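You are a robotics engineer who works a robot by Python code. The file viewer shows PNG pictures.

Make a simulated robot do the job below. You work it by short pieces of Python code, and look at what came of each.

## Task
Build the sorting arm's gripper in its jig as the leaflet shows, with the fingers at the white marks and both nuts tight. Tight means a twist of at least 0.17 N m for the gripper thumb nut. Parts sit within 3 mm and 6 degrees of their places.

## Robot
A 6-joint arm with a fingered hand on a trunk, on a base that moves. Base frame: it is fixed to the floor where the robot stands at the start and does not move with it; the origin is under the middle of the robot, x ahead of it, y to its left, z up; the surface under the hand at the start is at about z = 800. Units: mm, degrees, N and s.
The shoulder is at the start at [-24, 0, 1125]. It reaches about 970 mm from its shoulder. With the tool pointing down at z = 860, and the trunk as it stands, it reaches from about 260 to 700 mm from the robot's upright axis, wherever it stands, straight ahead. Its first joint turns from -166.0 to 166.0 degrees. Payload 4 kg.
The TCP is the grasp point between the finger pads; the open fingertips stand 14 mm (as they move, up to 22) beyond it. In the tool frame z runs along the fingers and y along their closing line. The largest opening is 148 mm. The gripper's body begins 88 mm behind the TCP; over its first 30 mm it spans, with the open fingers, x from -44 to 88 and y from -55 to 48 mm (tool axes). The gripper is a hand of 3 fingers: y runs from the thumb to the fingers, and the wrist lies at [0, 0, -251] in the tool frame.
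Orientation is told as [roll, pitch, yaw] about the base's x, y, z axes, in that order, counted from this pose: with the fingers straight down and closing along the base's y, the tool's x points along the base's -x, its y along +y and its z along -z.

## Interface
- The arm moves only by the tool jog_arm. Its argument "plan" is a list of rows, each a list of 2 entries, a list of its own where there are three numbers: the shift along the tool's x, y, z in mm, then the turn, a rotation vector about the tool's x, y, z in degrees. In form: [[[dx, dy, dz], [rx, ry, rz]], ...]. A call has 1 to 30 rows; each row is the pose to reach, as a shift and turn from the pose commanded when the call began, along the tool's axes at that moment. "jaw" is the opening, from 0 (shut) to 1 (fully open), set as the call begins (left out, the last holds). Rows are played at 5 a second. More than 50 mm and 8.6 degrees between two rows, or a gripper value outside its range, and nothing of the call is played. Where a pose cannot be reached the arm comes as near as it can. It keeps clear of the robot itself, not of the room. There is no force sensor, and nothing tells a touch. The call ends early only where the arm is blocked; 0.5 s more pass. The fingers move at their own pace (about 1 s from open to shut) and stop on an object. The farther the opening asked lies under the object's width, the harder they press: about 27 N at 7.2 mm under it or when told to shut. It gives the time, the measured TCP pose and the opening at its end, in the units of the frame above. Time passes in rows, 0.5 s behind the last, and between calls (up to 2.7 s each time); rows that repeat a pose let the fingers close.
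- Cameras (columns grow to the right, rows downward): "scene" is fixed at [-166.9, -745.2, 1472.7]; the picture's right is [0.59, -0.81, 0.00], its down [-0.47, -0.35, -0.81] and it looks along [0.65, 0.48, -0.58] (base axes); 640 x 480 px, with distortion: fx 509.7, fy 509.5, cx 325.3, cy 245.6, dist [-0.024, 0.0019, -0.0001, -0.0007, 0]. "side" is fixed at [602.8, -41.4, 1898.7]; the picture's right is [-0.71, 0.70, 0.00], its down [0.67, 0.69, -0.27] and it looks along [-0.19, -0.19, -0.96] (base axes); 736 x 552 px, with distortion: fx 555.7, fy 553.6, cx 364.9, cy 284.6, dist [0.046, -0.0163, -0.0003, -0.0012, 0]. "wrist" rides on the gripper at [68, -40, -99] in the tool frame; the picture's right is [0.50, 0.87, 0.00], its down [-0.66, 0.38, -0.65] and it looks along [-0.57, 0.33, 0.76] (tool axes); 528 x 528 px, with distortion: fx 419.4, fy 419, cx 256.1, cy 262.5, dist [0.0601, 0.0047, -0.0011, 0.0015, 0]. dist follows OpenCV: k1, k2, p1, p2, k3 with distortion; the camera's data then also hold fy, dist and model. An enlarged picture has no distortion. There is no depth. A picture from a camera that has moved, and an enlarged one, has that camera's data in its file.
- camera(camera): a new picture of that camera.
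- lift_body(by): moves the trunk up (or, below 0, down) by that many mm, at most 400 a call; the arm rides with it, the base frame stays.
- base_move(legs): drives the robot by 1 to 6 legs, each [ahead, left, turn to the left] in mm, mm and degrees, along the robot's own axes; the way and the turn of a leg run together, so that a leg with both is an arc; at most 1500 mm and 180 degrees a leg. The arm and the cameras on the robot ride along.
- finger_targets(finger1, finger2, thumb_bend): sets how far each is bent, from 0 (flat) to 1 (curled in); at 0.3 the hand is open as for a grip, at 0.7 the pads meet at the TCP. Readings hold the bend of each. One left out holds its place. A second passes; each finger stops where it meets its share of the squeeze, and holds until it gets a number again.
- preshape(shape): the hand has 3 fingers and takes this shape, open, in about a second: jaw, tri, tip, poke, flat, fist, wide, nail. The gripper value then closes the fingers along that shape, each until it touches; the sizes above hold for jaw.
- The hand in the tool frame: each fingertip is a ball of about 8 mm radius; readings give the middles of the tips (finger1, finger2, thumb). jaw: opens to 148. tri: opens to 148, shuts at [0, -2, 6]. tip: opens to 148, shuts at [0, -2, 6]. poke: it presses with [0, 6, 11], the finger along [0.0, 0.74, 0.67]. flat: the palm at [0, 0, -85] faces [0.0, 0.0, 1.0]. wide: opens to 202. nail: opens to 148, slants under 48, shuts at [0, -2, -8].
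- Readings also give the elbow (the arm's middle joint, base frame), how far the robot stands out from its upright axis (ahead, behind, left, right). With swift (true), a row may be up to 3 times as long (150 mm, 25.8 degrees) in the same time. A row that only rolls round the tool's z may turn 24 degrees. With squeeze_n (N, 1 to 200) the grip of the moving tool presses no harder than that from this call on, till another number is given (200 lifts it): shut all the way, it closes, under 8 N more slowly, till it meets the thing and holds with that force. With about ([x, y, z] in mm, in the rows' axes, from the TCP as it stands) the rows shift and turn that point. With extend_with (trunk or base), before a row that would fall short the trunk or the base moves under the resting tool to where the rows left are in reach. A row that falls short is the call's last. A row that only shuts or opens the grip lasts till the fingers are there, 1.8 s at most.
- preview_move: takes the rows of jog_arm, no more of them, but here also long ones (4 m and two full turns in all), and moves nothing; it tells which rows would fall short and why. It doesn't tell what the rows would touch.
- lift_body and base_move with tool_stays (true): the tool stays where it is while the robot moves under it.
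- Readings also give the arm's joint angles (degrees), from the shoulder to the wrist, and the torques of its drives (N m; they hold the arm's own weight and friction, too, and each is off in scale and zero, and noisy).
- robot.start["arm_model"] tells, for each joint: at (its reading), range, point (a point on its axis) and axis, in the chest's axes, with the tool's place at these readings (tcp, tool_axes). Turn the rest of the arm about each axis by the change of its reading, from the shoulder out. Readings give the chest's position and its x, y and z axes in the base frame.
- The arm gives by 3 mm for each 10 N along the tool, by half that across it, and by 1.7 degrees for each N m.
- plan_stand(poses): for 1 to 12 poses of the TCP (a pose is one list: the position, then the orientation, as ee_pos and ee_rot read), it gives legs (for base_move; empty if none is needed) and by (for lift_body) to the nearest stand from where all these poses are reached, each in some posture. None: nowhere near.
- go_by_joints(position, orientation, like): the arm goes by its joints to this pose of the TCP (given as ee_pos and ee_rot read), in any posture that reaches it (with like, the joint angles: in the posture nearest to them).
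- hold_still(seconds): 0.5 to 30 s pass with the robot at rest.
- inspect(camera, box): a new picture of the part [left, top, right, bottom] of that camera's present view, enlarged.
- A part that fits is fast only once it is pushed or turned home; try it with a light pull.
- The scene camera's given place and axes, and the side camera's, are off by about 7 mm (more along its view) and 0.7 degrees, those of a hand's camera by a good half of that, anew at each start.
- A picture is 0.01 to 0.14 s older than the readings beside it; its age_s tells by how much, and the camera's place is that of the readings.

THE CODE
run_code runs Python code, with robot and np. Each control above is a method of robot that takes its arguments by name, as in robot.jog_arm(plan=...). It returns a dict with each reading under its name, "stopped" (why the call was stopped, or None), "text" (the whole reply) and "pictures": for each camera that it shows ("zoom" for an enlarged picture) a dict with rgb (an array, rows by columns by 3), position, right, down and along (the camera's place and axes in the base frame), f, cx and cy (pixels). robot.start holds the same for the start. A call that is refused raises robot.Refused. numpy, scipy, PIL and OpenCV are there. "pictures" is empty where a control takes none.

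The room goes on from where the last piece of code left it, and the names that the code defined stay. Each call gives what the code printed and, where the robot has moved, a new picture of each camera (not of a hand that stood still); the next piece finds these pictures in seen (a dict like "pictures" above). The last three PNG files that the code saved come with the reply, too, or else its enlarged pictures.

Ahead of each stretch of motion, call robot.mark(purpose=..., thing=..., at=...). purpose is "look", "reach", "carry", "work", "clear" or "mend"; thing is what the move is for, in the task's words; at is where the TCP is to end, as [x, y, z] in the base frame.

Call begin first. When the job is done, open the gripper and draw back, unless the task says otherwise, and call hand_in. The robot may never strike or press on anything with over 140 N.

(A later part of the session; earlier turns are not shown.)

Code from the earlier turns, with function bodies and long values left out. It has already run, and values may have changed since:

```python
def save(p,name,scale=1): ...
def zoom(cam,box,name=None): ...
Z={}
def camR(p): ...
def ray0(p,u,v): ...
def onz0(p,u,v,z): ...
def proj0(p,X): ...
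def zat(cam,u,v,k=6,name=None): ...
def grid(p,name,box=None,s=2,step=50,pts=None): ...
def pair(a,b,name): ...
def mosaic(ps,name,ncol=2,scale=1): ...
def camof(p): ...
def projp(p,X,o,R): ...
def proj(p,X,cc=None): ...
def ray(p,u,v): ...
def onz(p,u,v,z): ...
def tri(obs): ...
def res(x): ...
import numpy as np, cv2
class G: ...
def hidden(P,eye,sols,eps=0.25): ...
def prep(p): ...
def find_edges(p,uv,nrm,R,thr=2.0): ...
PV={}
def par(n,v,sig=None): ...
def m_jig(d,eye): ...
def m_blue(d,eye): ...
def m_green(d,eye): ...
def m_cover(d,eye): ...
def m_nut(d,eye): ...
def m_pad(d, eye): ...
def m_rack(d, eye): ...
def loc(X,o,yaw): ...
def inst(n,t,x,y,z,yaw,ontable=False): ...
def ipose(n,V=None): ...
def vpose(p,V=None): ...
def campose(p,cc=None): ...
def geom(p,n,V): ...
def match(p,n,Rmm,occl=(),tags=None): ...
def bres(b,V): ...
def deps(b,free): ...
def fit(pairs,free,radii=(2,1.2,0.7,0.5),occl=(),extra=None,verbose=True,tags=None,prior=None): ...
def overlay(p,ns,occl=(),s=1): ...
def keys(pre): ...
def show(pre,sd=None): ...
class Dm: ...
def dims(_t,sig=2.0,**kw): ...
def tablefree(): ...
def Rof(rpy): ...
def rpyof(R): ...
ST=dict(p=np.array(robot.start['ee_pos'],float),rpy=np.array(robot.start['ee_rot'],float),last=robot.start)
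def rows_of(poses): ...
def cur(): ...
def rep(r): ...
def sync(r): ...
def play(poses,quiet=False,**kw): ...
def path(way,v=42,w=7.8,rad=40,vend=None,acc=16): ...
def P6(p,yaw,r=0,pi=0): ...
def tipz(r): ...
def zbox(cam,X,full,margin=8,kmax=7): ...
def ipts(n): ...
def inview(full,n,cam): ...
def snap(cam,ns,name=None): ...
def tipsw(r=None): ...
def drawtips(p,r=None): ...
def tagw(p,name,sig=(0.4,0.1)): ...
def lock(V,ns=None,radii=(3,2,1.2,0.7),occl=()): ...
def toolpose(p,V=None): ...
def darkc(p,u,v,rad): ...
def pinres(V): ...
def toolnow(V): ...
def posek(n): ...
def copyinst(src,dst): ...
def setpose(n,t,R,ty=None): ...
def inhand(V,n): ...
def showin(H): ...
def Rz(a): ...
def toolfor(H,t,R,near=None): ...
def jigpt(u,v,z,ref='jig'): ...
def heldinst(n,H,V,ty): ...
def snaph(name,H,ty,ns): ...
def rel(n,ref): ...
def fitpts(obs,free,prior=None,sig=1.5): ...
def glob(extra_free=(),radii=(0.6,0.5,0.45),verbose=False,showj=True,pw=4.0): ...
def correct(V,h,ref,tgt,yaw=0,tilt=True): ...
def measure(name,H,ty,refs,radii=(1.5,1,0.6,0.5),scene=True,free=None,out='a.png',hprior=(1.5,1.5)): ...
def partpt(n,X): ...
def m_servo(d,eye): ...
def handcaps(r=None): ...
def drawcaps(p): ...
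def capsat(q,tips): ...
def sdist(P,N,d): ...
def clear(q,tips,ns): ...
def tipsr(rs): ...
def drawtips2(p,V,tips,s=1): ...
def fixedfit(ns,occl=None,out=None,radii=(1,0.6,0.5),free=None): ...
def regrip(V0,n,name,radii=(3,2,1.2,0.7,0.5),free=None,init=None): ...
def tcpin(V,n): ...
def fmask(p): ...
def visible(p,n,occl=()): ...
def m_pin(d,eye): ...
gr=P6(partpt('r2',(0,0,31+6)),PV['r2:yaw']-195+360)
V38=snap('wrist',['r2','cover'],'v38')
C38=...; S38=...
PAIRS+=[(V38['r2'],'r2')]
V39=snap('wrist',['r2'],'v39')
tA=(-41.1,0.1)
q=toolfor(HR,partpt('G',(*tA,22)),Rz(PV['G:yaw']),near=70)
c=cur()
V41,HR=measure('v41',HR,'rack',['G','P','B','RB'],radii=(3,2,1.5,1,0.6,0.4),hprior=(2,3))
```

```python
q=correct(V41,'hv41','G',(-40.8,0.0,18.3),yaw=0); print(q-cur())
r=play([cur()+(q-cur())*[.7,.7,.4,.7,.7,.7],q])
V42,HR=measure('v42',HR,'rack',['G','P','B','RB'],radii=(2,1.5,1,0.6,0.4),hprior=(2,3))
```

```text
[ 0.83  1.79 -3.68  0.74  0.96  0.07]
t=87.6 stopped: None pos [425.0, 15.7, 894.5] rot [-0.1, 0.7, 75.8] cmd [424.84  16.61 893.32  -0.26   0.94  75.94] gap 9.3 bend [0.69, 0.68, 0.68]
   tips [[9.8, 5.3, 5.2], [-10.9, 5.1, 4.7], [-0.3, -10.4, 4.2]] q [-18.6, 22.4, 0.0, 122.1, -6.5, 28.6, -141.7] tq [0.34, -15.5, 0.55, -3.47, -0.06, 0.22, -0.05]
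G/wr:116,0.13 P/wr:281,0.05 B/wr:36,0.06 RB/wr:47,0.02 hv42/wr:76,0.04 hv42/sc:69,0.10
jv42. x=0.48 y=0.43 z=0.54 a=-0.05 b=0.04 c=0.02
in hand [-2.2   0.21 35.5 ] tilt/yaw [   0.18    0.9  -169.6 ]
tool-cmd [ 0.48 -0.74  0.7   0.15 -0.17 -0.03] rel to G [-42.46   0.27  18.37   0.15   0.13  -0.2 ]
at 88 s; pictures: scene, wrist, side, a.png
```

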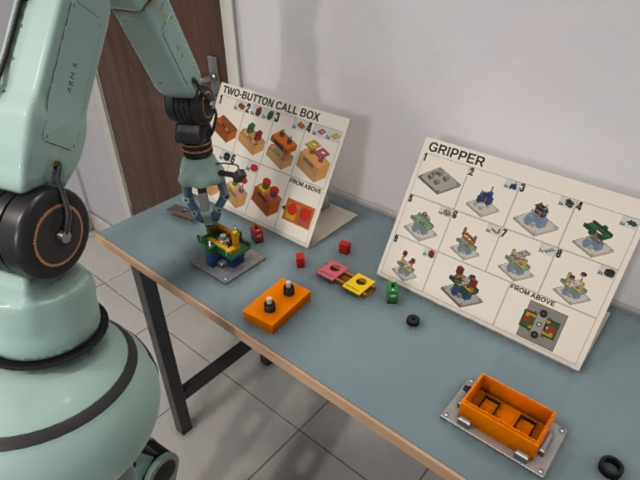

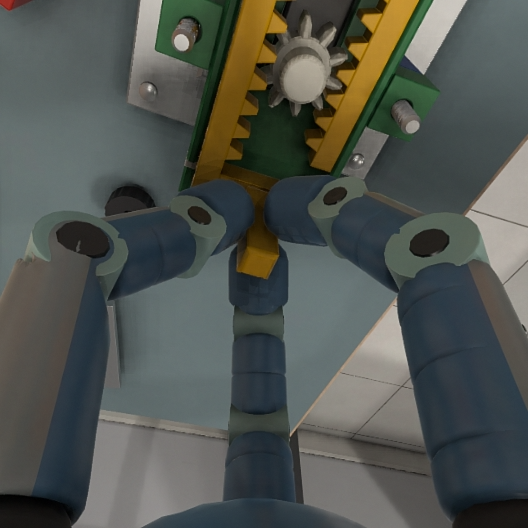

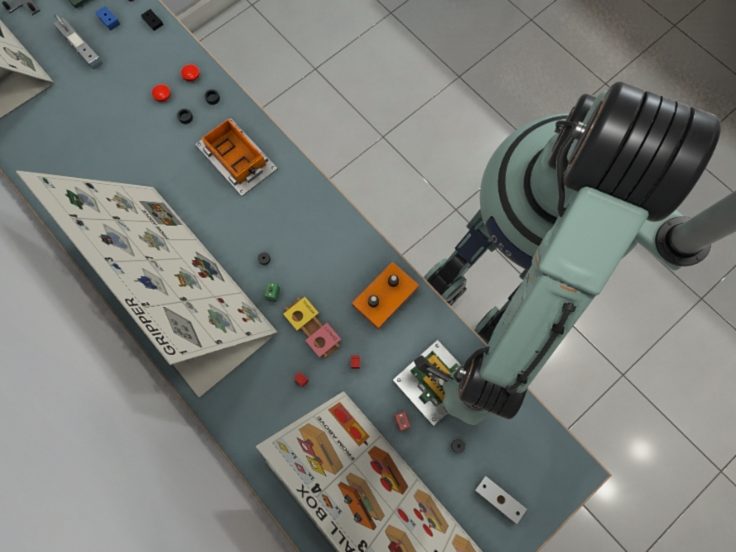

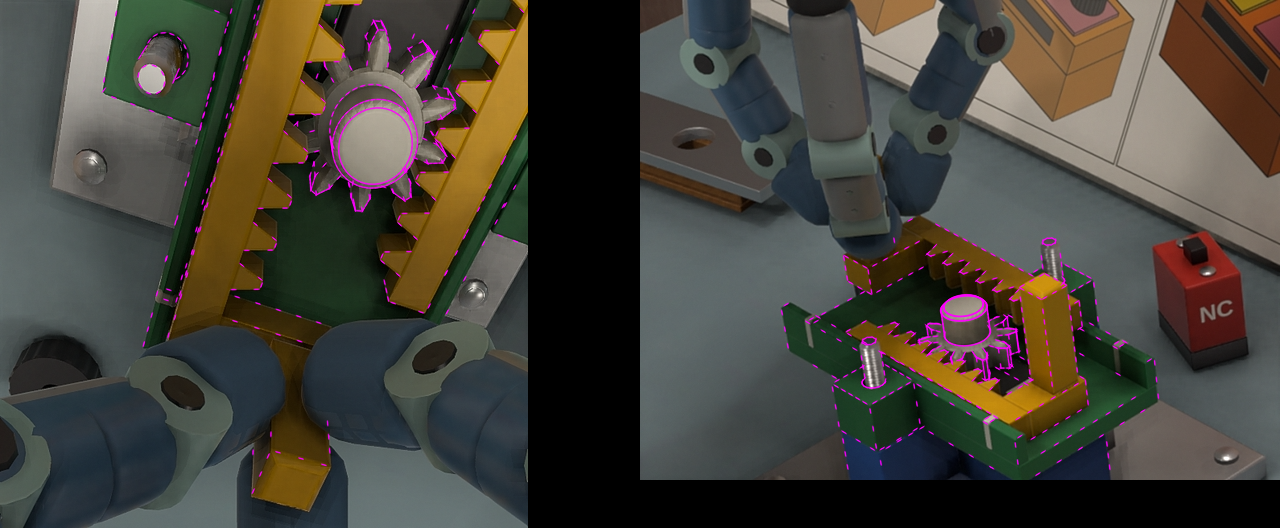

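```python
r=play([cur()+[0,-0.5,-1.0,0,0,0.15]])
V43,HR=measure('v43',HR,'rack',['G','P','B','RB'],radii=(2,1.5,1,0.6,0.4),hprior=(2,3))
```

```text
t=88.0 stopped: None pos [424.4, 14.6, 893.9] rot [-0.2, 0.7, 75.8] cmd [424.84  16.11 892.32  -0.26   0.94  76.09] gap 9.3 bend [0.69, 0.68, 0.68]
   tips [[9.8, 5.3, 5.2], [-10.9, 5.1, 4.7], [-0.3, -10.4, 4.2]] q [-18.5, 22.5, 0.0, 122.3, -6.6, 28.4, -141.7] tq [0.77, -15.94, 0.51, -3.28, -0.05, 0.22, -0.03]
G/wr:115,0.11 P/wr:276,0.05 B/wr:36,0.05 RB/wr:47,0.02 hv43/wr:74,0.04 hv43/sc:69,0.10
jv43. x=-1.02 y=-0.24 z=-0.75 a=-0.04 b=0.08 c=0.08
in hand [-2.15  0.26 35.39] tilt/yaw [   0.09    0.85 -169.49]
tool-cmd [-0.27 -0.78  0.8   0.15 -0.2  -0.17] rel to G [-41.85  -0.49  17.57   0.06   0.1   -0.08]
at 88 s; pictures: scene, wrist, side, a.png
```

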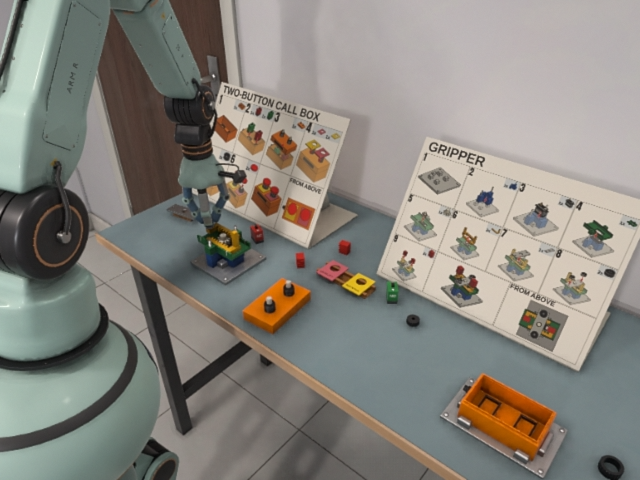

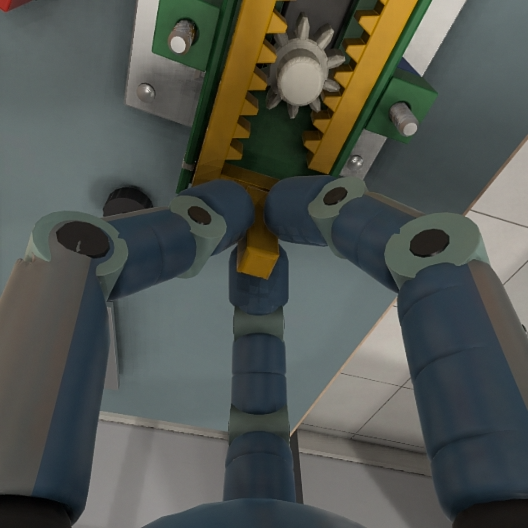

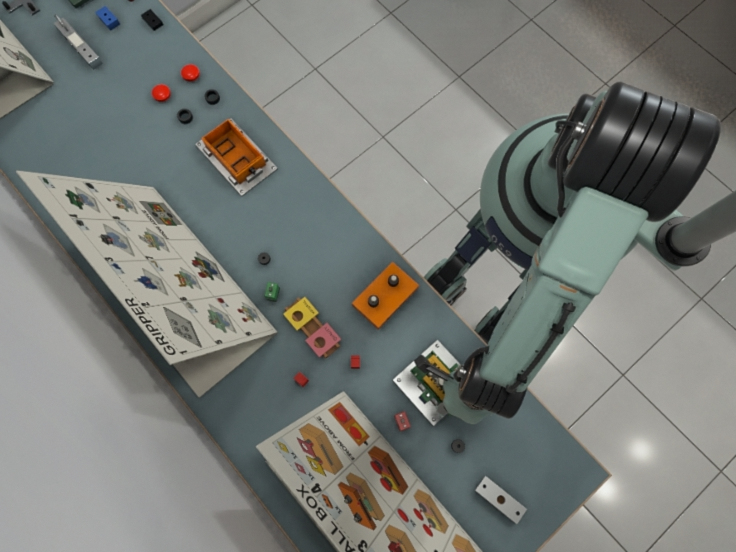

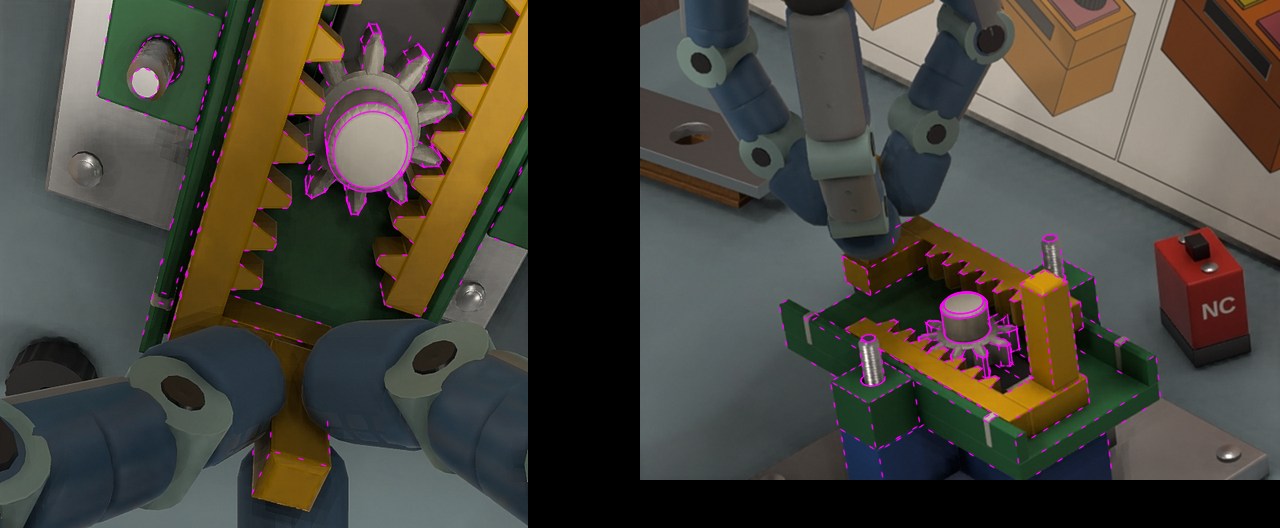

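```python
c=cur()+[0.65,-0.25,0,0,0,0]
r=play([c+[0,0,-d,0,0,0] for d in (0.8,2.5,4.5)])
V44,HR=measure('v44',HR,'rack',['G','P','B','RB'],radii=(2,1.5,1,0.6,0.4),hprior=(2,3))
e=rel('hv44','G')
if e[2]<13.8 and abs(e[3])<1.5 and abs(e[4])<1.5:
    c=cur(); dz=e[2]-6.7
    r=play([c+[0,0,-d,0,0,0] for d in (dz*.45,dz*.8,dz+0.2)])
    V45,HR=measure('v45',HR,'rack',['G','P','B','RB'],radii=(2,1.5,1,0.6,0.4),hprior=(2,3))
```

```text
t=88.9 stopped: None pos [425.8, 15.1, 888.2] rot [-0.1, 0.8, 75.9] cmd [425.49  15.86 887.82  -0.26   0.94  76.09] gap 9.1 bend [0.69, 0.68, 0.68]
   tips [[9.6, 5.9, 5.6], [-11.1, 7.1, 4.5], [0.0, -10.3, 5.4]] q [-18.4, 23.3, 0.0, 122.1, -6.7, 27.9, -141.7] tq [0.18, -16.16, 0.34, -3.36, -0.03, 0.11, 0.08]
G/wr:107,0.18 P/wr:291,0.06 B/wr:35,0.11 RB/wr:47,0.08 hv44/wr:65,0.05 hv44/sc:66,0.13
jv44. x=0.05 y=-0.14 z=0.04 a=-0.03 b=0.08 c=0.15
in hand [-2.08  0.28 35.62] tilt/yaw [   0.65    0.43 -169.5 ]
tool-cmd [ 0.18 -0.63  0.28  0.26 -0.13 -0.07] rel to G [-41.72   0.5   12.32   0.5   -0.38   0.  ]
t=89.7 stopped: None pos [426.2, 15.0, 882.6] rot [-0.2, 0.7, 75.9] cmd [425.49  15.86 882.    -0.26   0.94  76.09] gap 9.4 bend [0.69, 0.68, 0.68]
   tips [[10.2, 5.6, 4.8], [-11.1, 7.1, 4.5], [0.0, -10.3, 5.4]] q [-18.3, 24.1, 0.0, 122.1, -6.8, 27.0, -141.6] tq [0.08, -16.34, -0.06, -3.45, -0.05, 0.27, 0.04]
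G/wr:107,0.17 P/wr:321,0.09 B/wr:35,0.05 RB/wr:45,0.10 hv45/wr:64,0.03 hv45/sc:58,0.10
jv45. x=0.58 y=0.97 z=-0.38 a=0.03 b=0.00 c=0.23
in hand [-2.02  0.4  35.63] tilt/yaw [   0.51    0.61 -169.72]
tool-cmd [ 0.56 -1.28  0.74  0.13 -0.31  0.03] rel to G [-41.15   0.9    6.96   0.52  -0.03  -0.12]
at 90 s; pictures: scene, wrist, side, a.png
```

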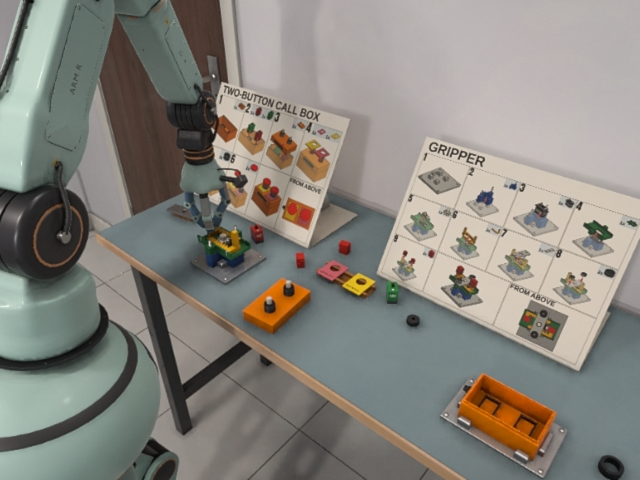

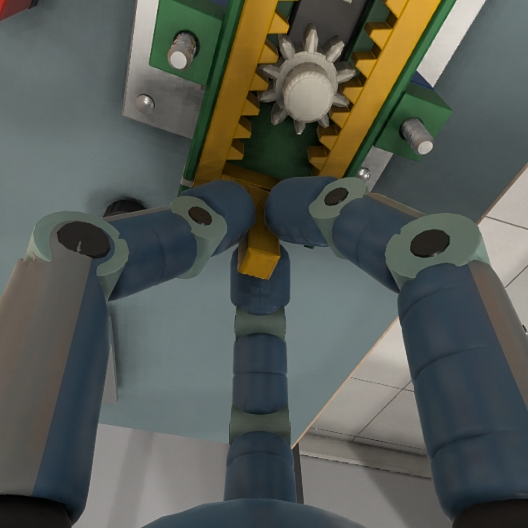

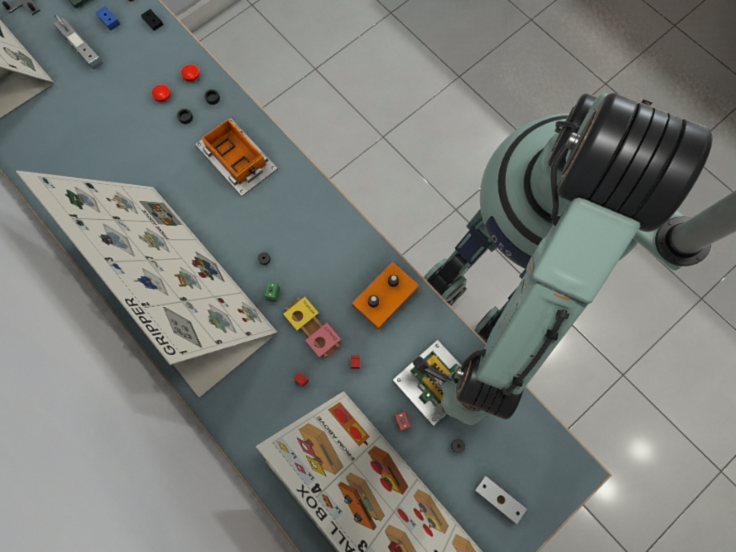

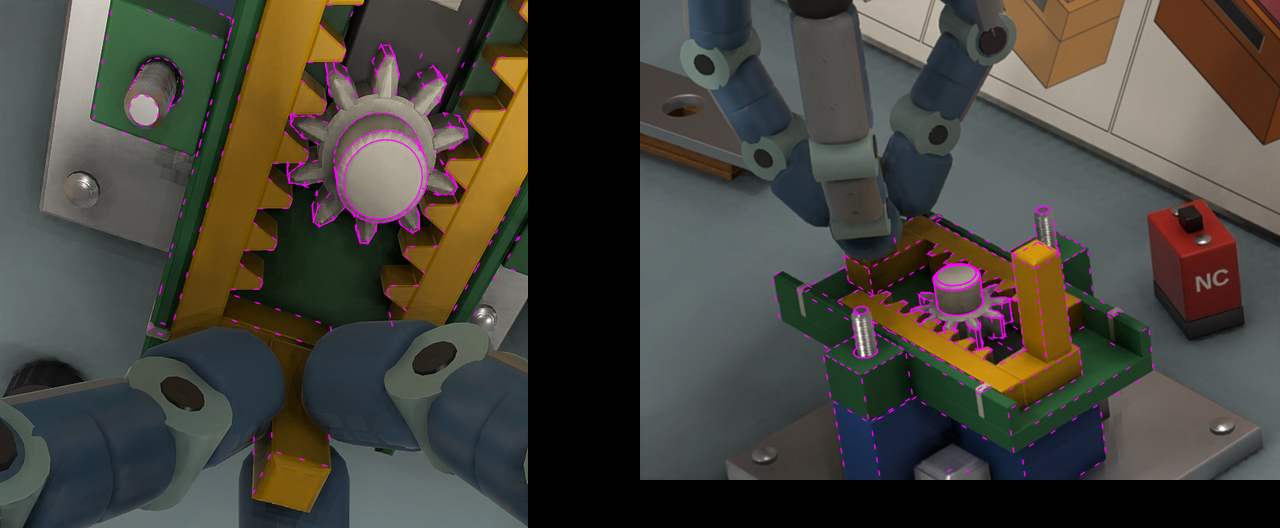

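```python
copyinst('hv45','RA')
gc=P6(partpt('cover',(0,3,2.5+6)),PV['cover:yaw']); print(gc); show('cover:'); show('cover.')
robot.mark(purpose='clear',thing='second finger rack',at=[425,16,920])
c=cur()
play([c,c+[0,0,2,0,0,0],c+[0,0,16,0,0,0],c+[0,0,34,0,0,0]],jaw=0.18,quiet=True)
robot.mark(purpose='reach',thing='cover plate',at=list(gc[:3].round(1)))
r=play(path([P6((c[0]+8,c[1]+35,930),c[5]-14),P6((gc[0]-5,gc[1]-12,890),gc[5]+4),gc+[0,0,30,0,0,0]],rad=30,w=8.3,vend=8),jaw=0.745)
V46=snap('wrist',['cover'],'v46'); prs=lock(V46,radii=(2,1.2,0.7,0.5)); tcpin(V46,'cover')
PV['RA:rx']=0
ALL=['B','G','P','RB','RA','S']
C46,S46=fixedfit(['B','G','P','RB','RA'],occl=ALL,free=[n+':'+k for n in 'BGP' for k in ('x','y','z','yaw')]+posek('RB')+posek('RA'),radii=(1,0.6,0.4))
for n in ('RB','RA','P','B'): print(n,'in G',rel(n,'G'))
mosaic([overlay(V46['cover'],'cover'),overlay(S46['G'],['G','P','RB','RA']),overlay(C46['G'],['G','P','RB','RA'])],'a.png',3,0.85)
```

```text
[492.16 196.55 818.36   0.     0.     7.  ]
cover: x=492.52 y=193.57 z=10.87 yaw=7.00 rx=0.00 ry=0.00
cover. w=15.95 L=44.99 t=4.72 R=7.53 hr=3.42 sv=36.01
t=94.1 stopped: None pos [491.5, 195.9, 849.0] rot [0.0, 0.2, 7.0] cmd [492.16 196.55 848.36   0.     0.     7.  ] gap 106.8 bend [0.4, 0.4, 0.42]
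   tips [[55.3, 31.1, 6.0], [-55.2, 32.7, 5.9], [-0.1, -62.8, 6.2]] q [-33.7, 42.4, 0.0, 91.9, -6.4, 39.8, -58.5] tq [-0.78, -21.75, 0.29, -4.31, 0.08, 0.14, -0.08]
cover/wr:94,0.03
jv46. x=-0.14 y=0.53 z=-0.30 a=-0.02 b=0.00 c=0.06
tcp in cover [ 0.15  3.71 39.56] world offset [-0.3   3.7  39.56] tool-cmd [ 0.07  0.72  1.06 -0.01  0.23 -0.04]
B/sc:68,0.09 G/sc:145,0.13 P/sc:222,0.12 RB/sc:104,0.10 RA/sc:97,0.11 B/si:45,0.06 G/si:185,0.17 P/si:245,0.10 RB/si:83,0.07 RA/si:81,0.04
B in jig [-0.62  0.56  0.2   0.    0.   -0.04]
G in jig [-0.62  0.39 33.23  0.    0.   -0.53]
P in jig [ -0.1    0.29  40.86   0.     0.   -56.86]
RB in jig [ 41.11  -0.41  40.08   0.12  -0.11 179.55]
RA in jig [-41.83   1.05  40.09   0.14  -0.    -0.7 ]
RB in G [  41.74   -0.42    6.86    0.12   -0.11 -179.93]
RA in G [-41.21   0.28   6.86   0.14  -0.    -0.17]
P in G [  0.52  -0.1    7.64   0.     0.   -56.33]
B in G [ -0.     0.17 -33.03   0.     0.     0.49]
at 94 s; pictures: scene, wrist, side, a.png
```

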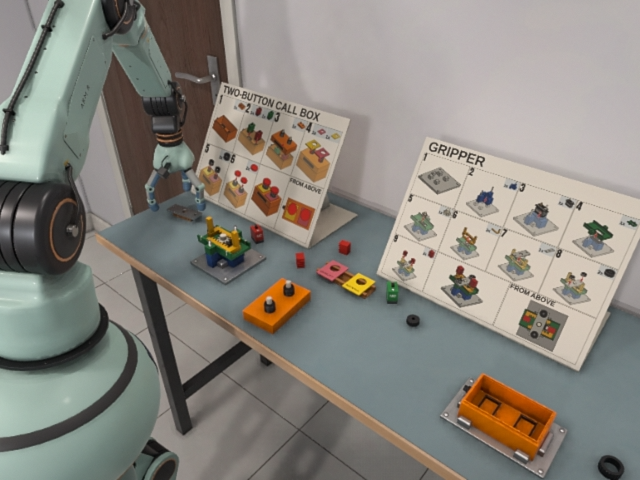

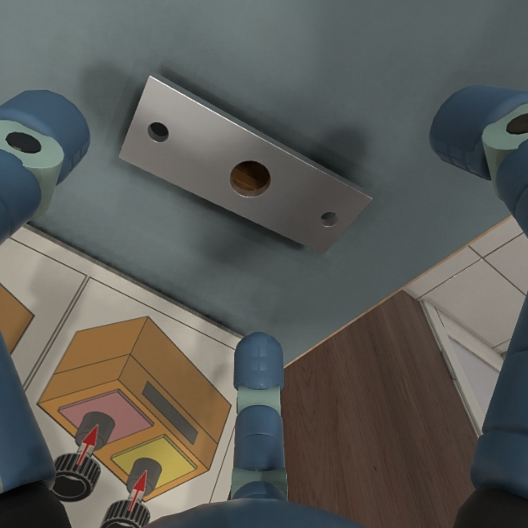

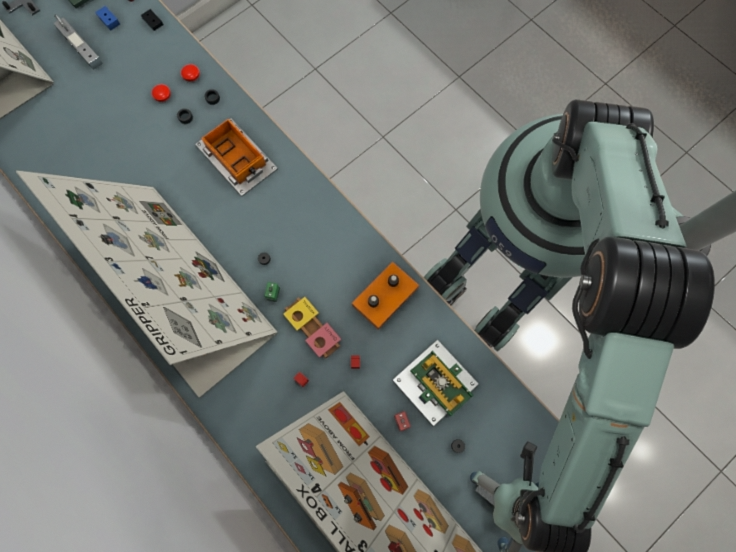

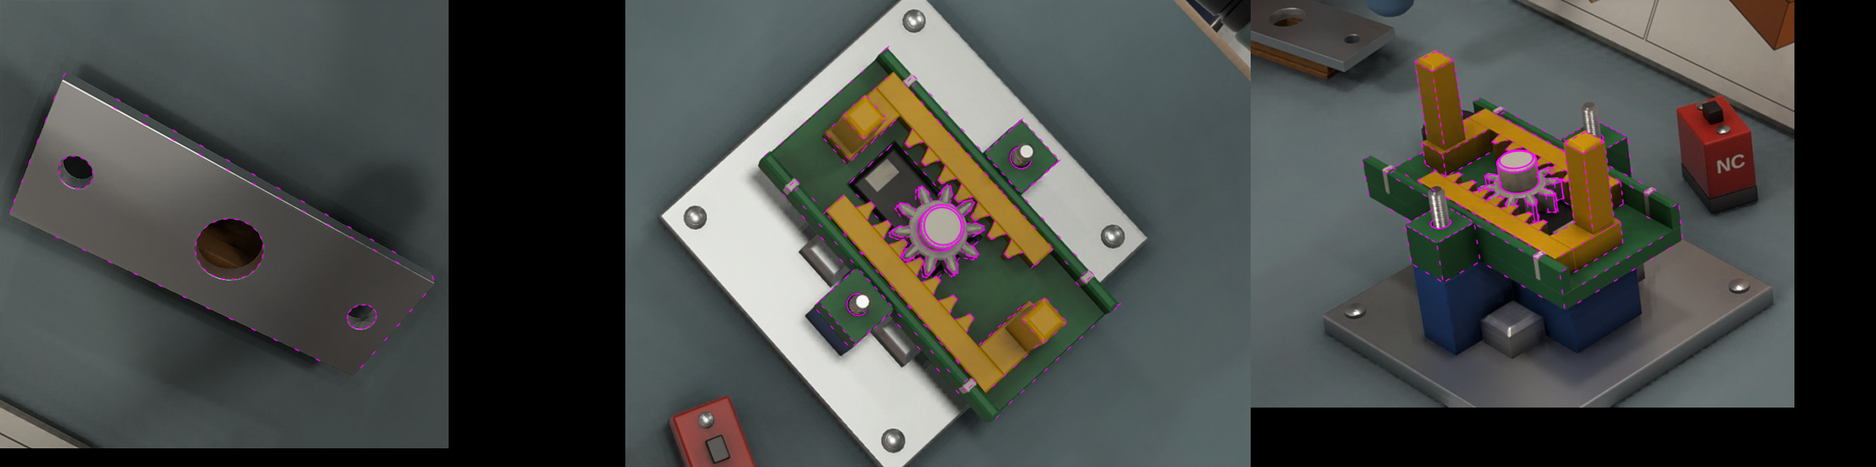

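```python
t,R=ipose('cover')
for p,uv in ((Z['w_cov'],(156,147)),(Z['w_cov'],(411,238)),(Z['c_cov'],(182,270)),(Z['c_cov'],(410,347))): print('rest corner',R.T@(onz(p,*uv,PV['T'])-t))
PAIRS+=[(V46['cover'],'cover')]
r=play(path([gc-[0.4,0.0,0.2,0,0,0]],v=16,acc=10,vend=5))
V47=snap('wrist',['cover'],'v47'); lock(V47,radii=(1.5,1,0.6)); tcpin(V47,'cover')
def ft(**kw):
    r=robot.finger_targets(**kw); ST['last']=r; rep(r); return r
r=ft(finger1=0.555,finger2=0.555)
t,R=ipose('cover'); tt,Rt=toolpose(V47['full']); print('tips in part',(tt+np.array(r['fingertips'])@Rt.T-t)@R)
C47=snap('scene',['cover']); save(drawtips2(C47['cover'],V47['full'],r['fingertips']),'a.png')
```

```text
rest corner [-11.33 -29.56 -10.87]
rest corner [-10.79  31.35 -10.87]
rest corner [-12.02  29.55 -10.87]
rest corner [-11.58 -30.03 -10.87]
t=95.4 stopped: None pos [492.6, 195.0, 819.9] rot [0.0, 0.2, 7.0] cmd [491.76 196.55 818.16   0.     0.     7.  ] gap 106.8 bend [0.4, 0.4, 0.42]
   tips [[55.3, 31.1, 6.0], [-55.2, 32.7, 5.9], [-0.1, -62.8, 6.2]] q [-33.4, 45.8, 0.0, 91.4, -6.8, 36.8, -58.4] tq [-1.07, -21.8, -0.15, -4.31, -0.11, 0.15, 0.02]
cover/wr:93,0.03
jv47. x=0.84 y=0.70 z=-0.44 a=0.03 b=-0.00 c=-0.01
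tcp in cover [0.46 2.32 8.77] world offset [0.18 2.35 8.77] tool-cmd [ 0.94 -0.62  0.47 -0.05  0.23  0.02]
t=96.6 stopped: None pos [492.6, 195.1, 819.9] rot [0.0, 0.2, 7.0] cmd [491.76 196.55 818.16   0.     0.     7.  ] gap 73.8 bend [0.53, 0.53, 0.42]
   tips [[34.4, 18.9, 6.3], [-35.5, 20.4, 6.5], [-0.1, -62.8, 6.2]] q [-33.4, 45.8, 0.0, 91.4, -6.8, 36.8, -58.4] tq [-0.25, -21.71, 0.23, -4.08, -0.01, 0.23, -0.03]
tips in part [[-33.97  21.2    2.59]
 [ 35.93  22.72   2.11]
 [  0.56 -60.49   2.63]]
at 97 s; pictures: scene, wrist, side, a.png
```

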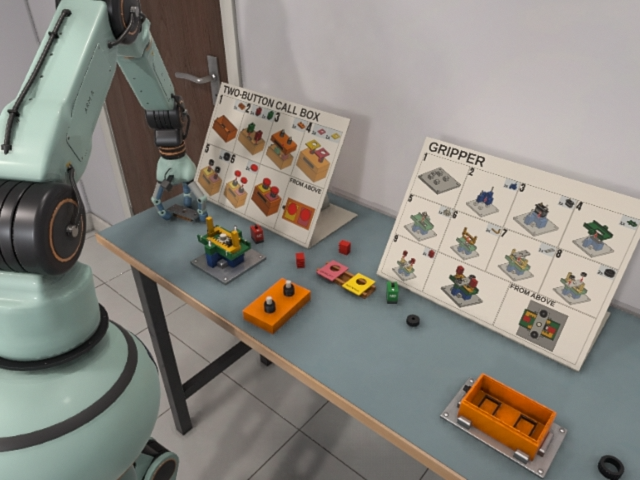

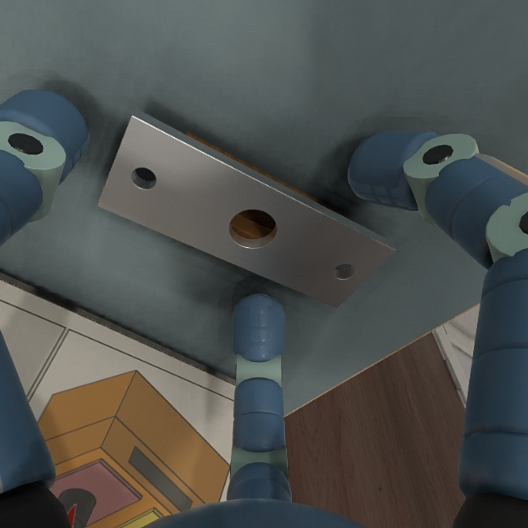

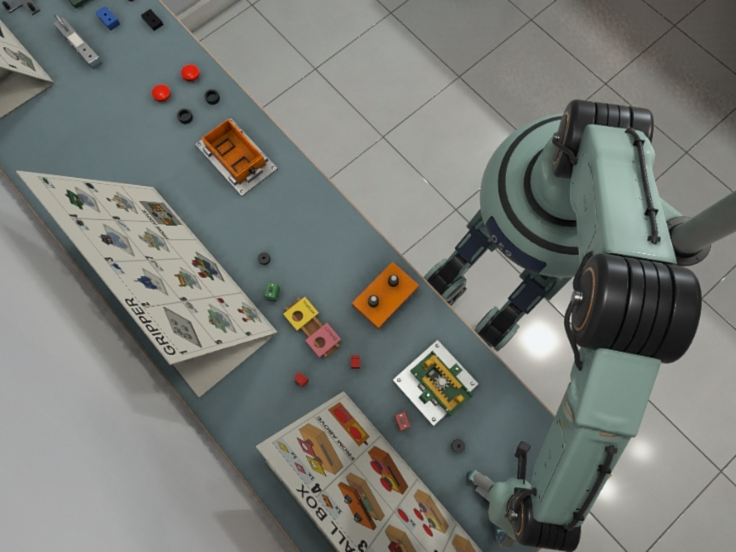

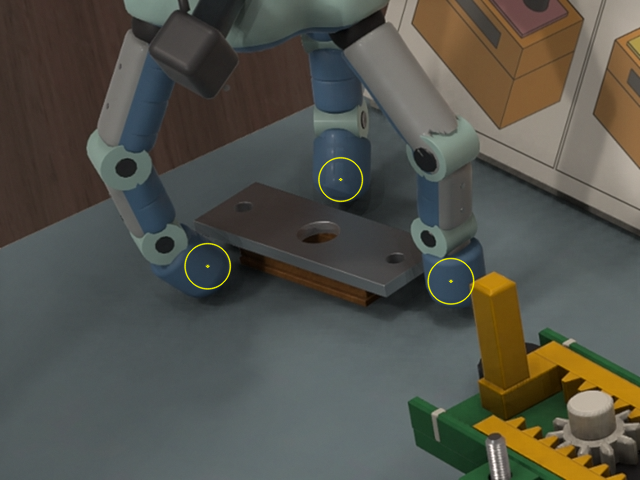

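```python
r=ft(finger1=0.70,finger2=0.70,thumb_bend=0.51)
V48,HC=regrip(V47,'cover','v48',radii=(4,3,2,1.2,0.7,0.5))
```

```text
t=97.9 stopped: None pos [492.5, 195.1, 819.9] rot [0.0, 0.2, 7.0] cmd [491.76 196.55 818.16   0.     0.     7.  ] gap 46.2 bend [0.59, 0.59, 0.51]
   tips [[23.6, 13.2, 10.5], [-24.2, 13.0, 8.8], [0.4, -42.9, 7.0]] q [-33.4, 45.8, 0.0, 91.4, -6.8, 36.8, -58.4] tq [-0.23, -22.11, 0.52, -4.05, -0.02, 0.22, -0.03]
gv48/wr:36,0.05 gv48/sc:23,0.15
in hand [-0.06 -2.25  8.53] tilt/yaw [ 0.54 -0.16 -0.09]
moved [ 0.49  0.06  0.24  0.49  0.07 -0.08] tips in part [[-23.69  15.39  -2.05]
 [ 24.11  15.28  -0.47]
 [ -0.39 -40.64   1.92]]
at 98 s; pictures: scene, wrist, side, a.png
```

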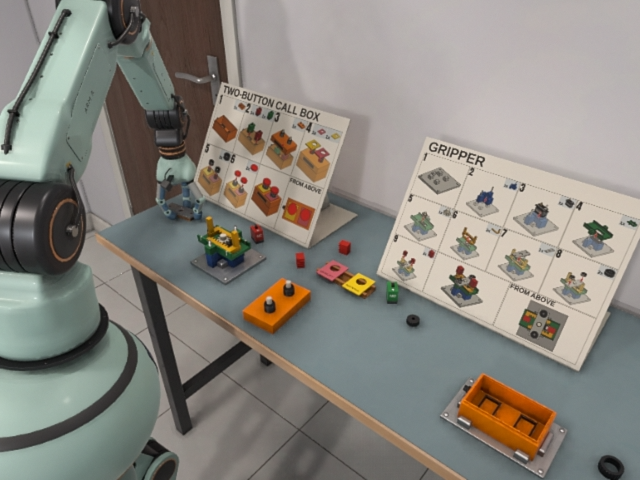

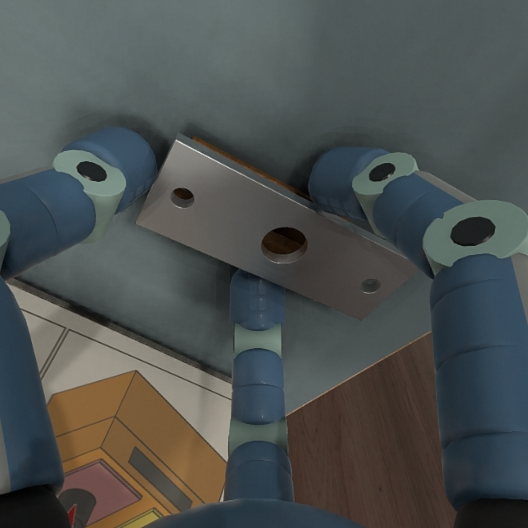

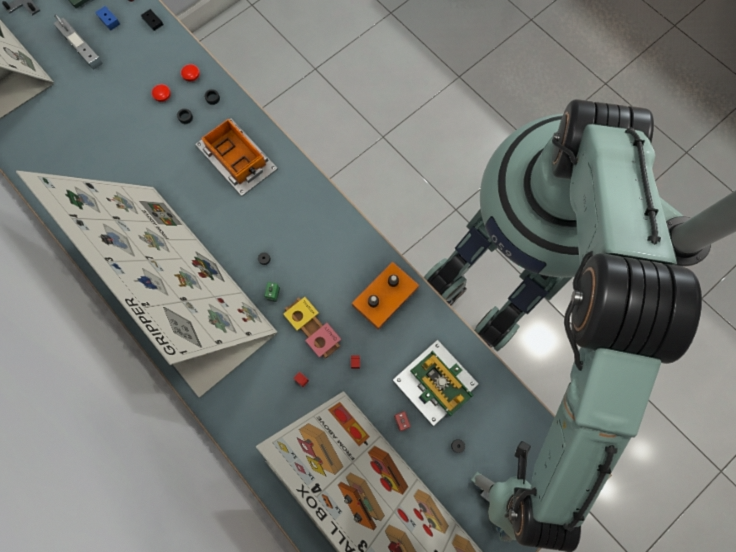

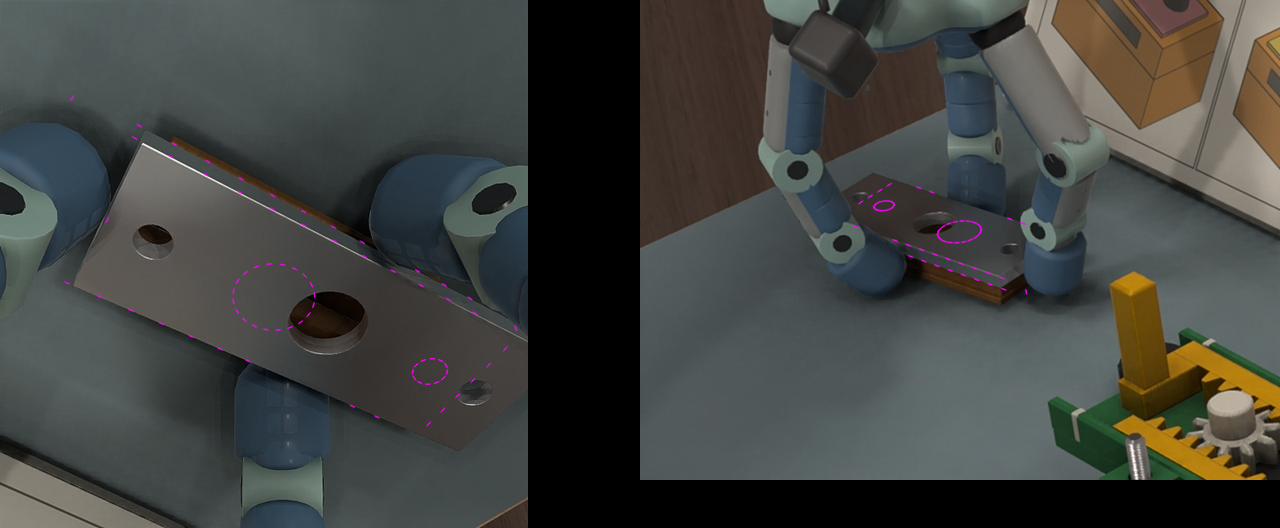

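```python
p=V48['cover']; n='gv48'; tc=4.72
fitpts([(p,n,X,uv) for X,uv in [((0,-36,tc),(153,241)),((0,0,tc),(328,323)),((0,36,tc),(474,392)),((-16,-45,tc),(142,143)),((16,-45,tc),(74,286)),((16,45,tc),(459,450))]],posek(n),prior={k:(PV[k],30) for k in posek(n)})
C48=snap('scene',[n]); V48[n]=tagw(zbox('wrist',ipts(n),V48['full']),'v48'); V48[n]['caps']=V48['full']['caps']
fit([(V48[n],n),(C48[n],n)],posek(n),radii=(1,0.6,0.5),prior={k:(PV[k],30) for k in posek(n)}); HC=inhand(V48,n); showin(HC); print('moved',rel(n,'cover'),'tips in part',(np.array(r['fingertips'])-HC[0])@HC[1])
for zb in (68,62,58):
    q=toolfor(HC,partpt('B',(0,0,zb)),Rz(PV['B:yaw']),near=-90); print(zb,q,clear(q,r['fingertips'],['RA','RB']).ravel(),clear(q,r['fingertips'],['G','B']).ravel())
mosaic([overlay(V48[n],n),drawtips2({**C48[n],'rgb':overlay(C48[n],n)},V48['full'],r['fingertips'])],'a.png',scale=1.3)
```

```text
pt res [ 0.79  1.   -0.43  0.02  0.28 -0.58 -0.24 -0.22 -0.31 -0.64 -0.1   0.41]
gv48/wr:93,0.10 gv48/sc:71,0.16
in hand [-0.24  9.58  8.52] tilt/yaw [ 0.08 -0.21 -0.51]
moved [ 0.67 11.89  0.24  0.02  0.02 -0.49] tips in part [[-23.88   3.41  -1.89]
 [ 23.93   3.63  -0.37]
 [ -0.17 -52.48   1.59]]
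68 [413.73 -24.08 883.61  -0.08   0.21 -92.77] [-6.41 -4.23 21.32 -4.73 -2.66 22.04 25.71 41.9  72.56] [15.95 21.88 53.87 16.51 22.86 53.51  6.1  22.41 54.82]
62 [413.73 -24.08 877.61  -0.08   0.21 -92.77] [-6.42 -4.25 16.09 -4.73 -2.65 16.98 22.43 37.58 69.03] [11.27 16.52 47.9  12.6  17.36 47.52  3.82 17.87 49.77]
58 [413.73 -24.08 873.61  -0.08   0.21 -92.77] [-6.43 -4.26 12.79 -4.72 -2.64 13.83 20.69 34.91 65.9 ] [ 7.27 13.13 43.92  9.5  13.83 43.53  3.39 15.19 46.5 ]
at 98 s; pictures: a.png
```

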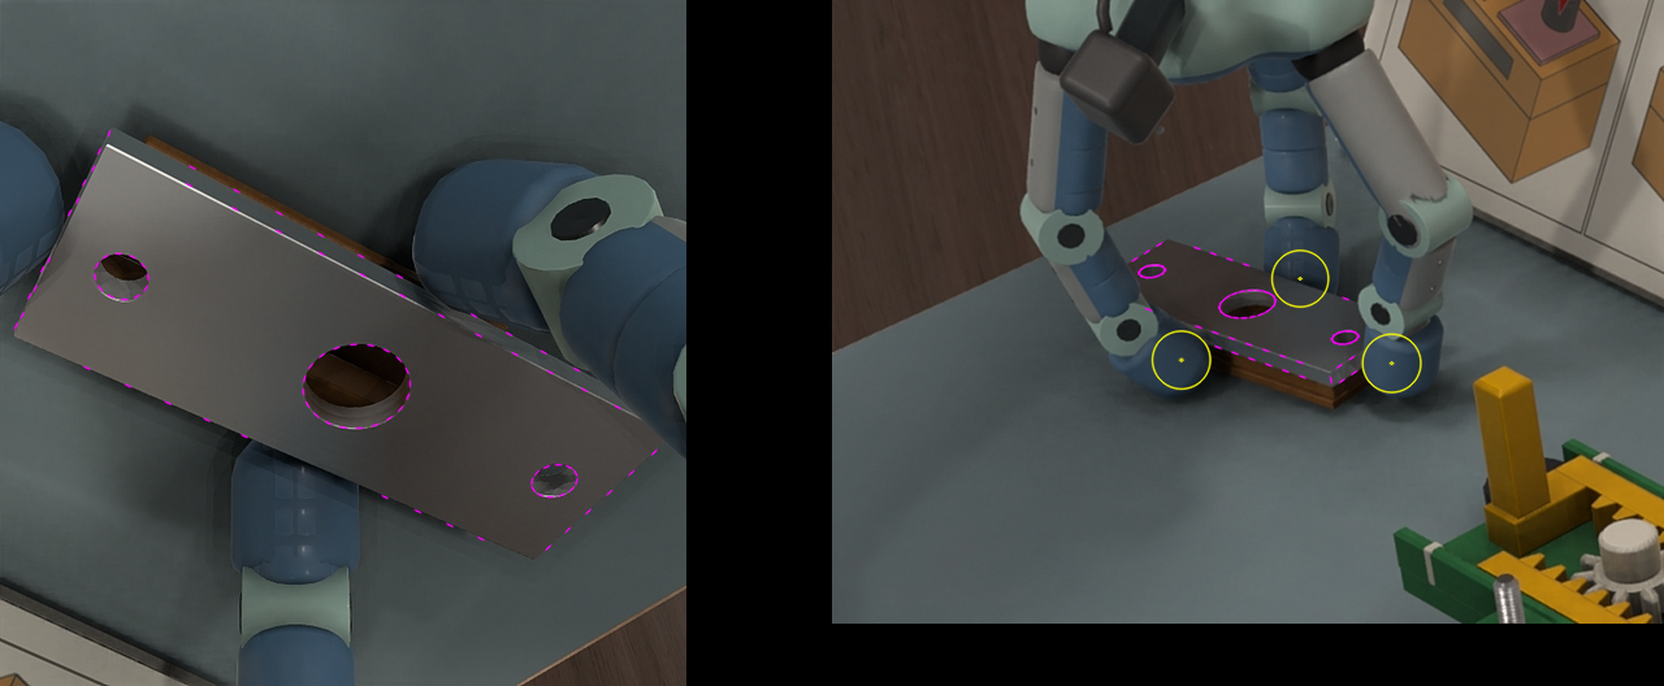

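```python
copyinst('gv48','cv'); PV['cv:rx']=PV['cv:ry']=0
gc=P6(partpt('cv',(-8.3,-19,8.5)),PV['cv:yaw']-30); print(gc)
Hn=(Rof(gc[3:]).T@(ipose('cv')[0]-gc[:3]),Rof(gc[3:]).T@ipose('cv')[1])
for zb in (62,58.5):
    q=toolfor(Hn,partpt('B',(0,0,zb)),Rz(PV['B:yaw']),near=-120); print(zb,q,clear(q,tipsr(29),['RA','RB']).ravel(),clear(q,tipsr(36),['RA','RB']).ravel(),clear(q,tipsr(29),['G','B']).ravel())
robot.mark(purpose='mend',thing='cover plate',at=list(gc[:3].round(1)))
c=cur()
play([c+[0,0,1,0,0,0],c+[0,0,3,0,0,0]],jaw=0.53,quiet=True)
gq=gc-[0.8,-0.8,0.4,0,0,0]
r=play(path([c+[0,0,22,0,0,-4],gq+[0,0,22,0,0,2],gq],v=20,acc=10,rad=8,vend=5))
V49=snap('wrist',['cv'],'v49'); lock(V49,radii=(2,1.5,1,0.6)); tcpin(V49,'cv')
t,R=ipose('cv'); tt,Rt=toolpose(V49['full']); print('tips in part',(tt+np.array(r['fingertips'])@Rt.T-t)@R)
C49=snap('scene',['cv']); mosaic([overlay(V49['cv'],'cv'),drawtips2({**C49['cv'],'rgb':overlay(C49['cv'],'cv')},V49['full'],r['fingertips'])],'a.png')
```

```text
[485.64 185.63 818.6    0.     0.   -23.49]
62 [ 404.78  -15.38  877.58    0.      0.   -123.28] [ 1.14  5.13 24.16  2.38  3.15 16.3  16.19 33.02 57.3 ] [ 1.42  9.23 27.52  2.32  3.12 18.69 21.08 36.8  60.55] [12.42 18.23 46.06  6.53 18.36 48.31 10.84 24.73 54.3 ]
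58.5 [ 404.78  -15.38  874.08    0.      0.   -123.28] [ 1.13  5.12 21.82  2.    3.14 13.37 14.17 30.47 56.1 ] [ 1.42  9.22 25.19  2.17  3.11 15.74 19.38 34.4  59.15] [ 9.92 14.78 43.28  3.24 14.94 44.83  8.33 22.93 51.89]
t=100.6 stopped: None pos [484.8, 185.5, 819.4] rot [0.1, 0.0, -23.3] cmd [484.84 186.43 818.2    0.     0.   -23.49] gap 78.5 bend [0.49, 0.49, 0.49]
   tips [[40.3, 24.0, 6.6], [-41.6, 23.6, 6.2], [0.0, -47.0, 5.1]] q [-32.9, 44.5, 0.0, 94.5, -7.1, 34.8, -28.1] tq [-0.56, -20.75, 0.31, -4.65, 0.02, 0.14, 0.0]
cv/wr:61,0.08
jv49. x=-1.01 y=-0.09 z=0.66 a=-0.00 b=0.09 c=-0.01
tcp in cv [ -8.8  -19.07   8.74] world offset [ -6.58 -19.95   8.74] tool-cmd [ 0.32 -0.93  0.64  0.03  0.05  0.13]
tips in part [[-31.79  21.82   2.19]
 [ 39.03 -19.32   2.52]
 [-32.21 -59.82   3.62]]
at 101 s; pictures: scene, wrist, side, a.png
```

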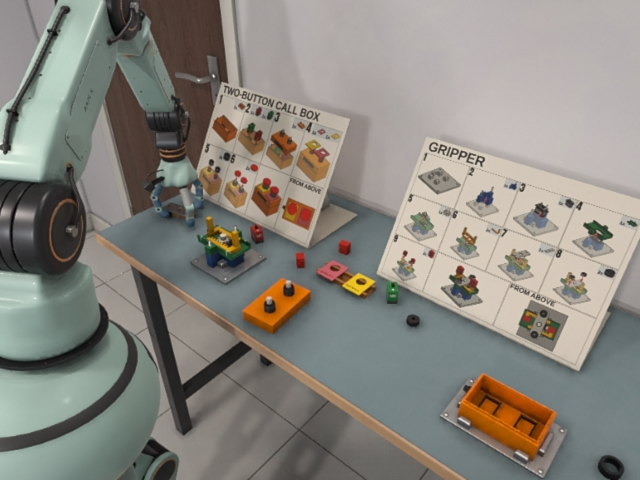

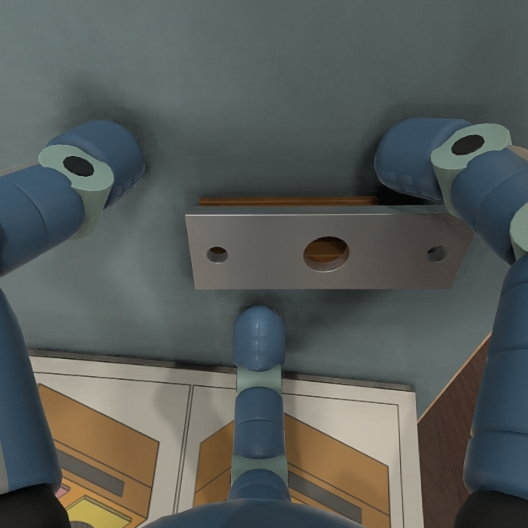

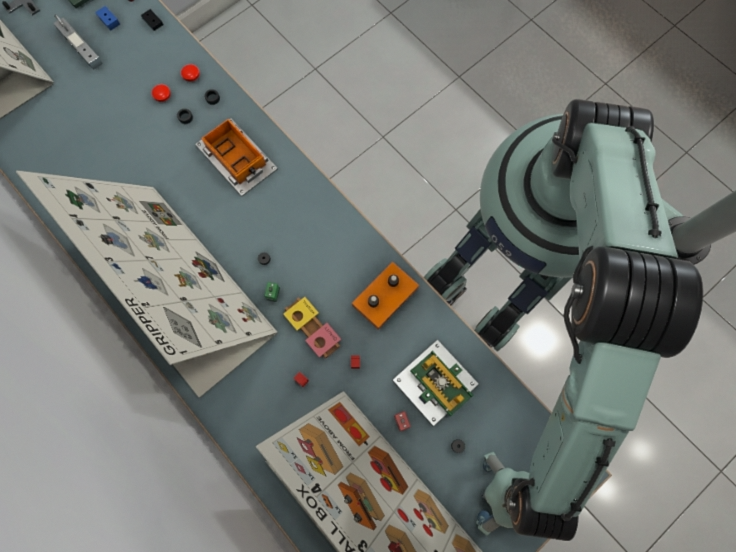

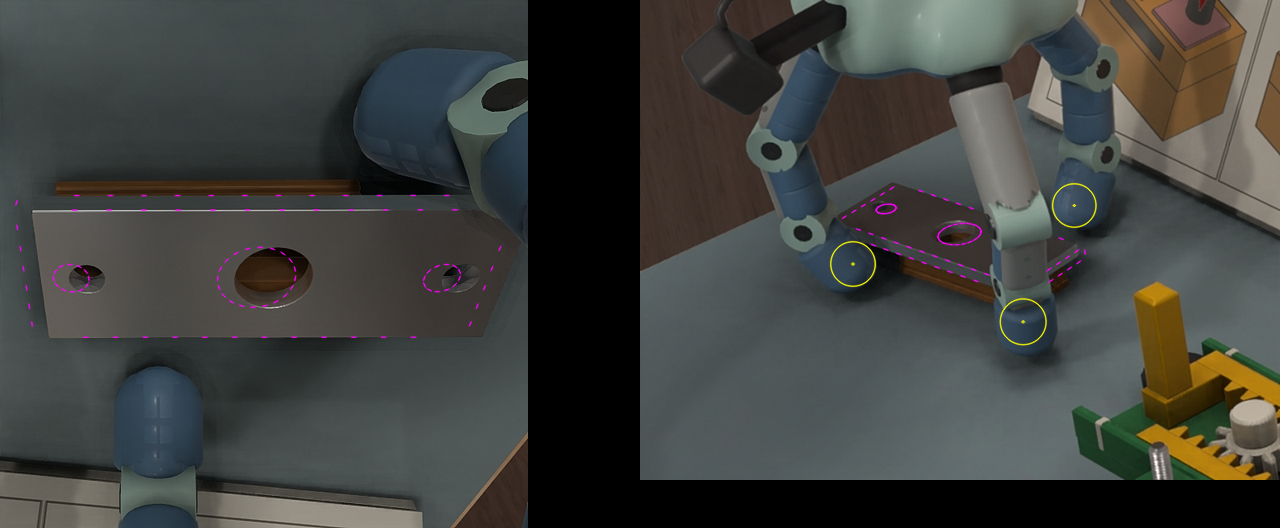

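```python
t,R=ipose('cv'); t=t+R@[0,3.4,0]; PV['cv:x'],PV['cv:y']=t[:2]
fit([(V49['cv'],'cv'),(C49['cv'],'cv')],['cv:x','cv:y','cv:yaw']+keys('jv49.'),radii=(1.5,1,0.6,0.5),prior={k:(PV[k],5) for k in posek('cv')}); d=tcpin(V49,'cv')
want=ipose('cv')[1]@[-8.5,-18.8,8.6]; dd=want-d; print(dd)
play([cur()+[dd[0],dd[1]-0.8,0,0,0,0]],quiet=True)
V50=snap('wrist',['cv'],'v50'); lock(V50,radii=(2,1.5,1,0.6)); tcpin(V50,'cv')
r=play([cur()],jaw=0,squeeze_n=10)
V51,HC=regrip(V50,'cv','v51',radii=(4,3,2,1.2,0.7,0.5))
```

```text
cv/wr:92,0.04 cv/sc:69,0.16
tcp in cv [ -8.37 -22.21   8.09] world offset [ -5.69 -23.05   8.09] tool-cmd [ 0.91 -0.81 -0.01  0.05 -0.05  0.19]
[-0.53  3.37  0.51]
cv/wr:90,0.04
jv50. x=0.07 y=0.49 z=0.09 a=-0.11 b=-0.02 c=0.13
tcp in cv [ -8.65 -19.54   8.11] world offset [ -6.28 -20.42   8.11] tool-cmd [ 0.85 -0.77  0.01  0.08 -0.06  0.25]
t=103.0 stopped: None pos [484.8, 186.6, 819.2] rot [0.1, 0.0, -23.2] cmd [484.31 189.   818.2    0.     0.   -23.49] gap 40.2 bend [0.62, 0.58, 0.59]
   tips [[21.9, 10.0, 4.5], [-26.2, 14.5, 5.8], [0.1, -24.7, 5.0]] q [-33.2, 44.6, 0.0, 94.3, -7.2, 34.9, -27.9] tq [-0.37, -21.26, 0.32, -4.21, 0.04, 0.32, -0.02]
gv51/wr:53,0.04 gv51/sc:48,0.17
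in hand [ 2.46 20.08  7.38] tilt/yaw [-0.61  2.65 32.2 ]
moved [-0.72 -0.92  0.75 -0.57  2.56  2.18] tips in part [[-21.93   1.81   1.89]
 [ 21.18 -20.02   2.35]
 [-21.95 -39.16   0.95]]
at 103 s; pictures: scene, wrist, side, a.png
```

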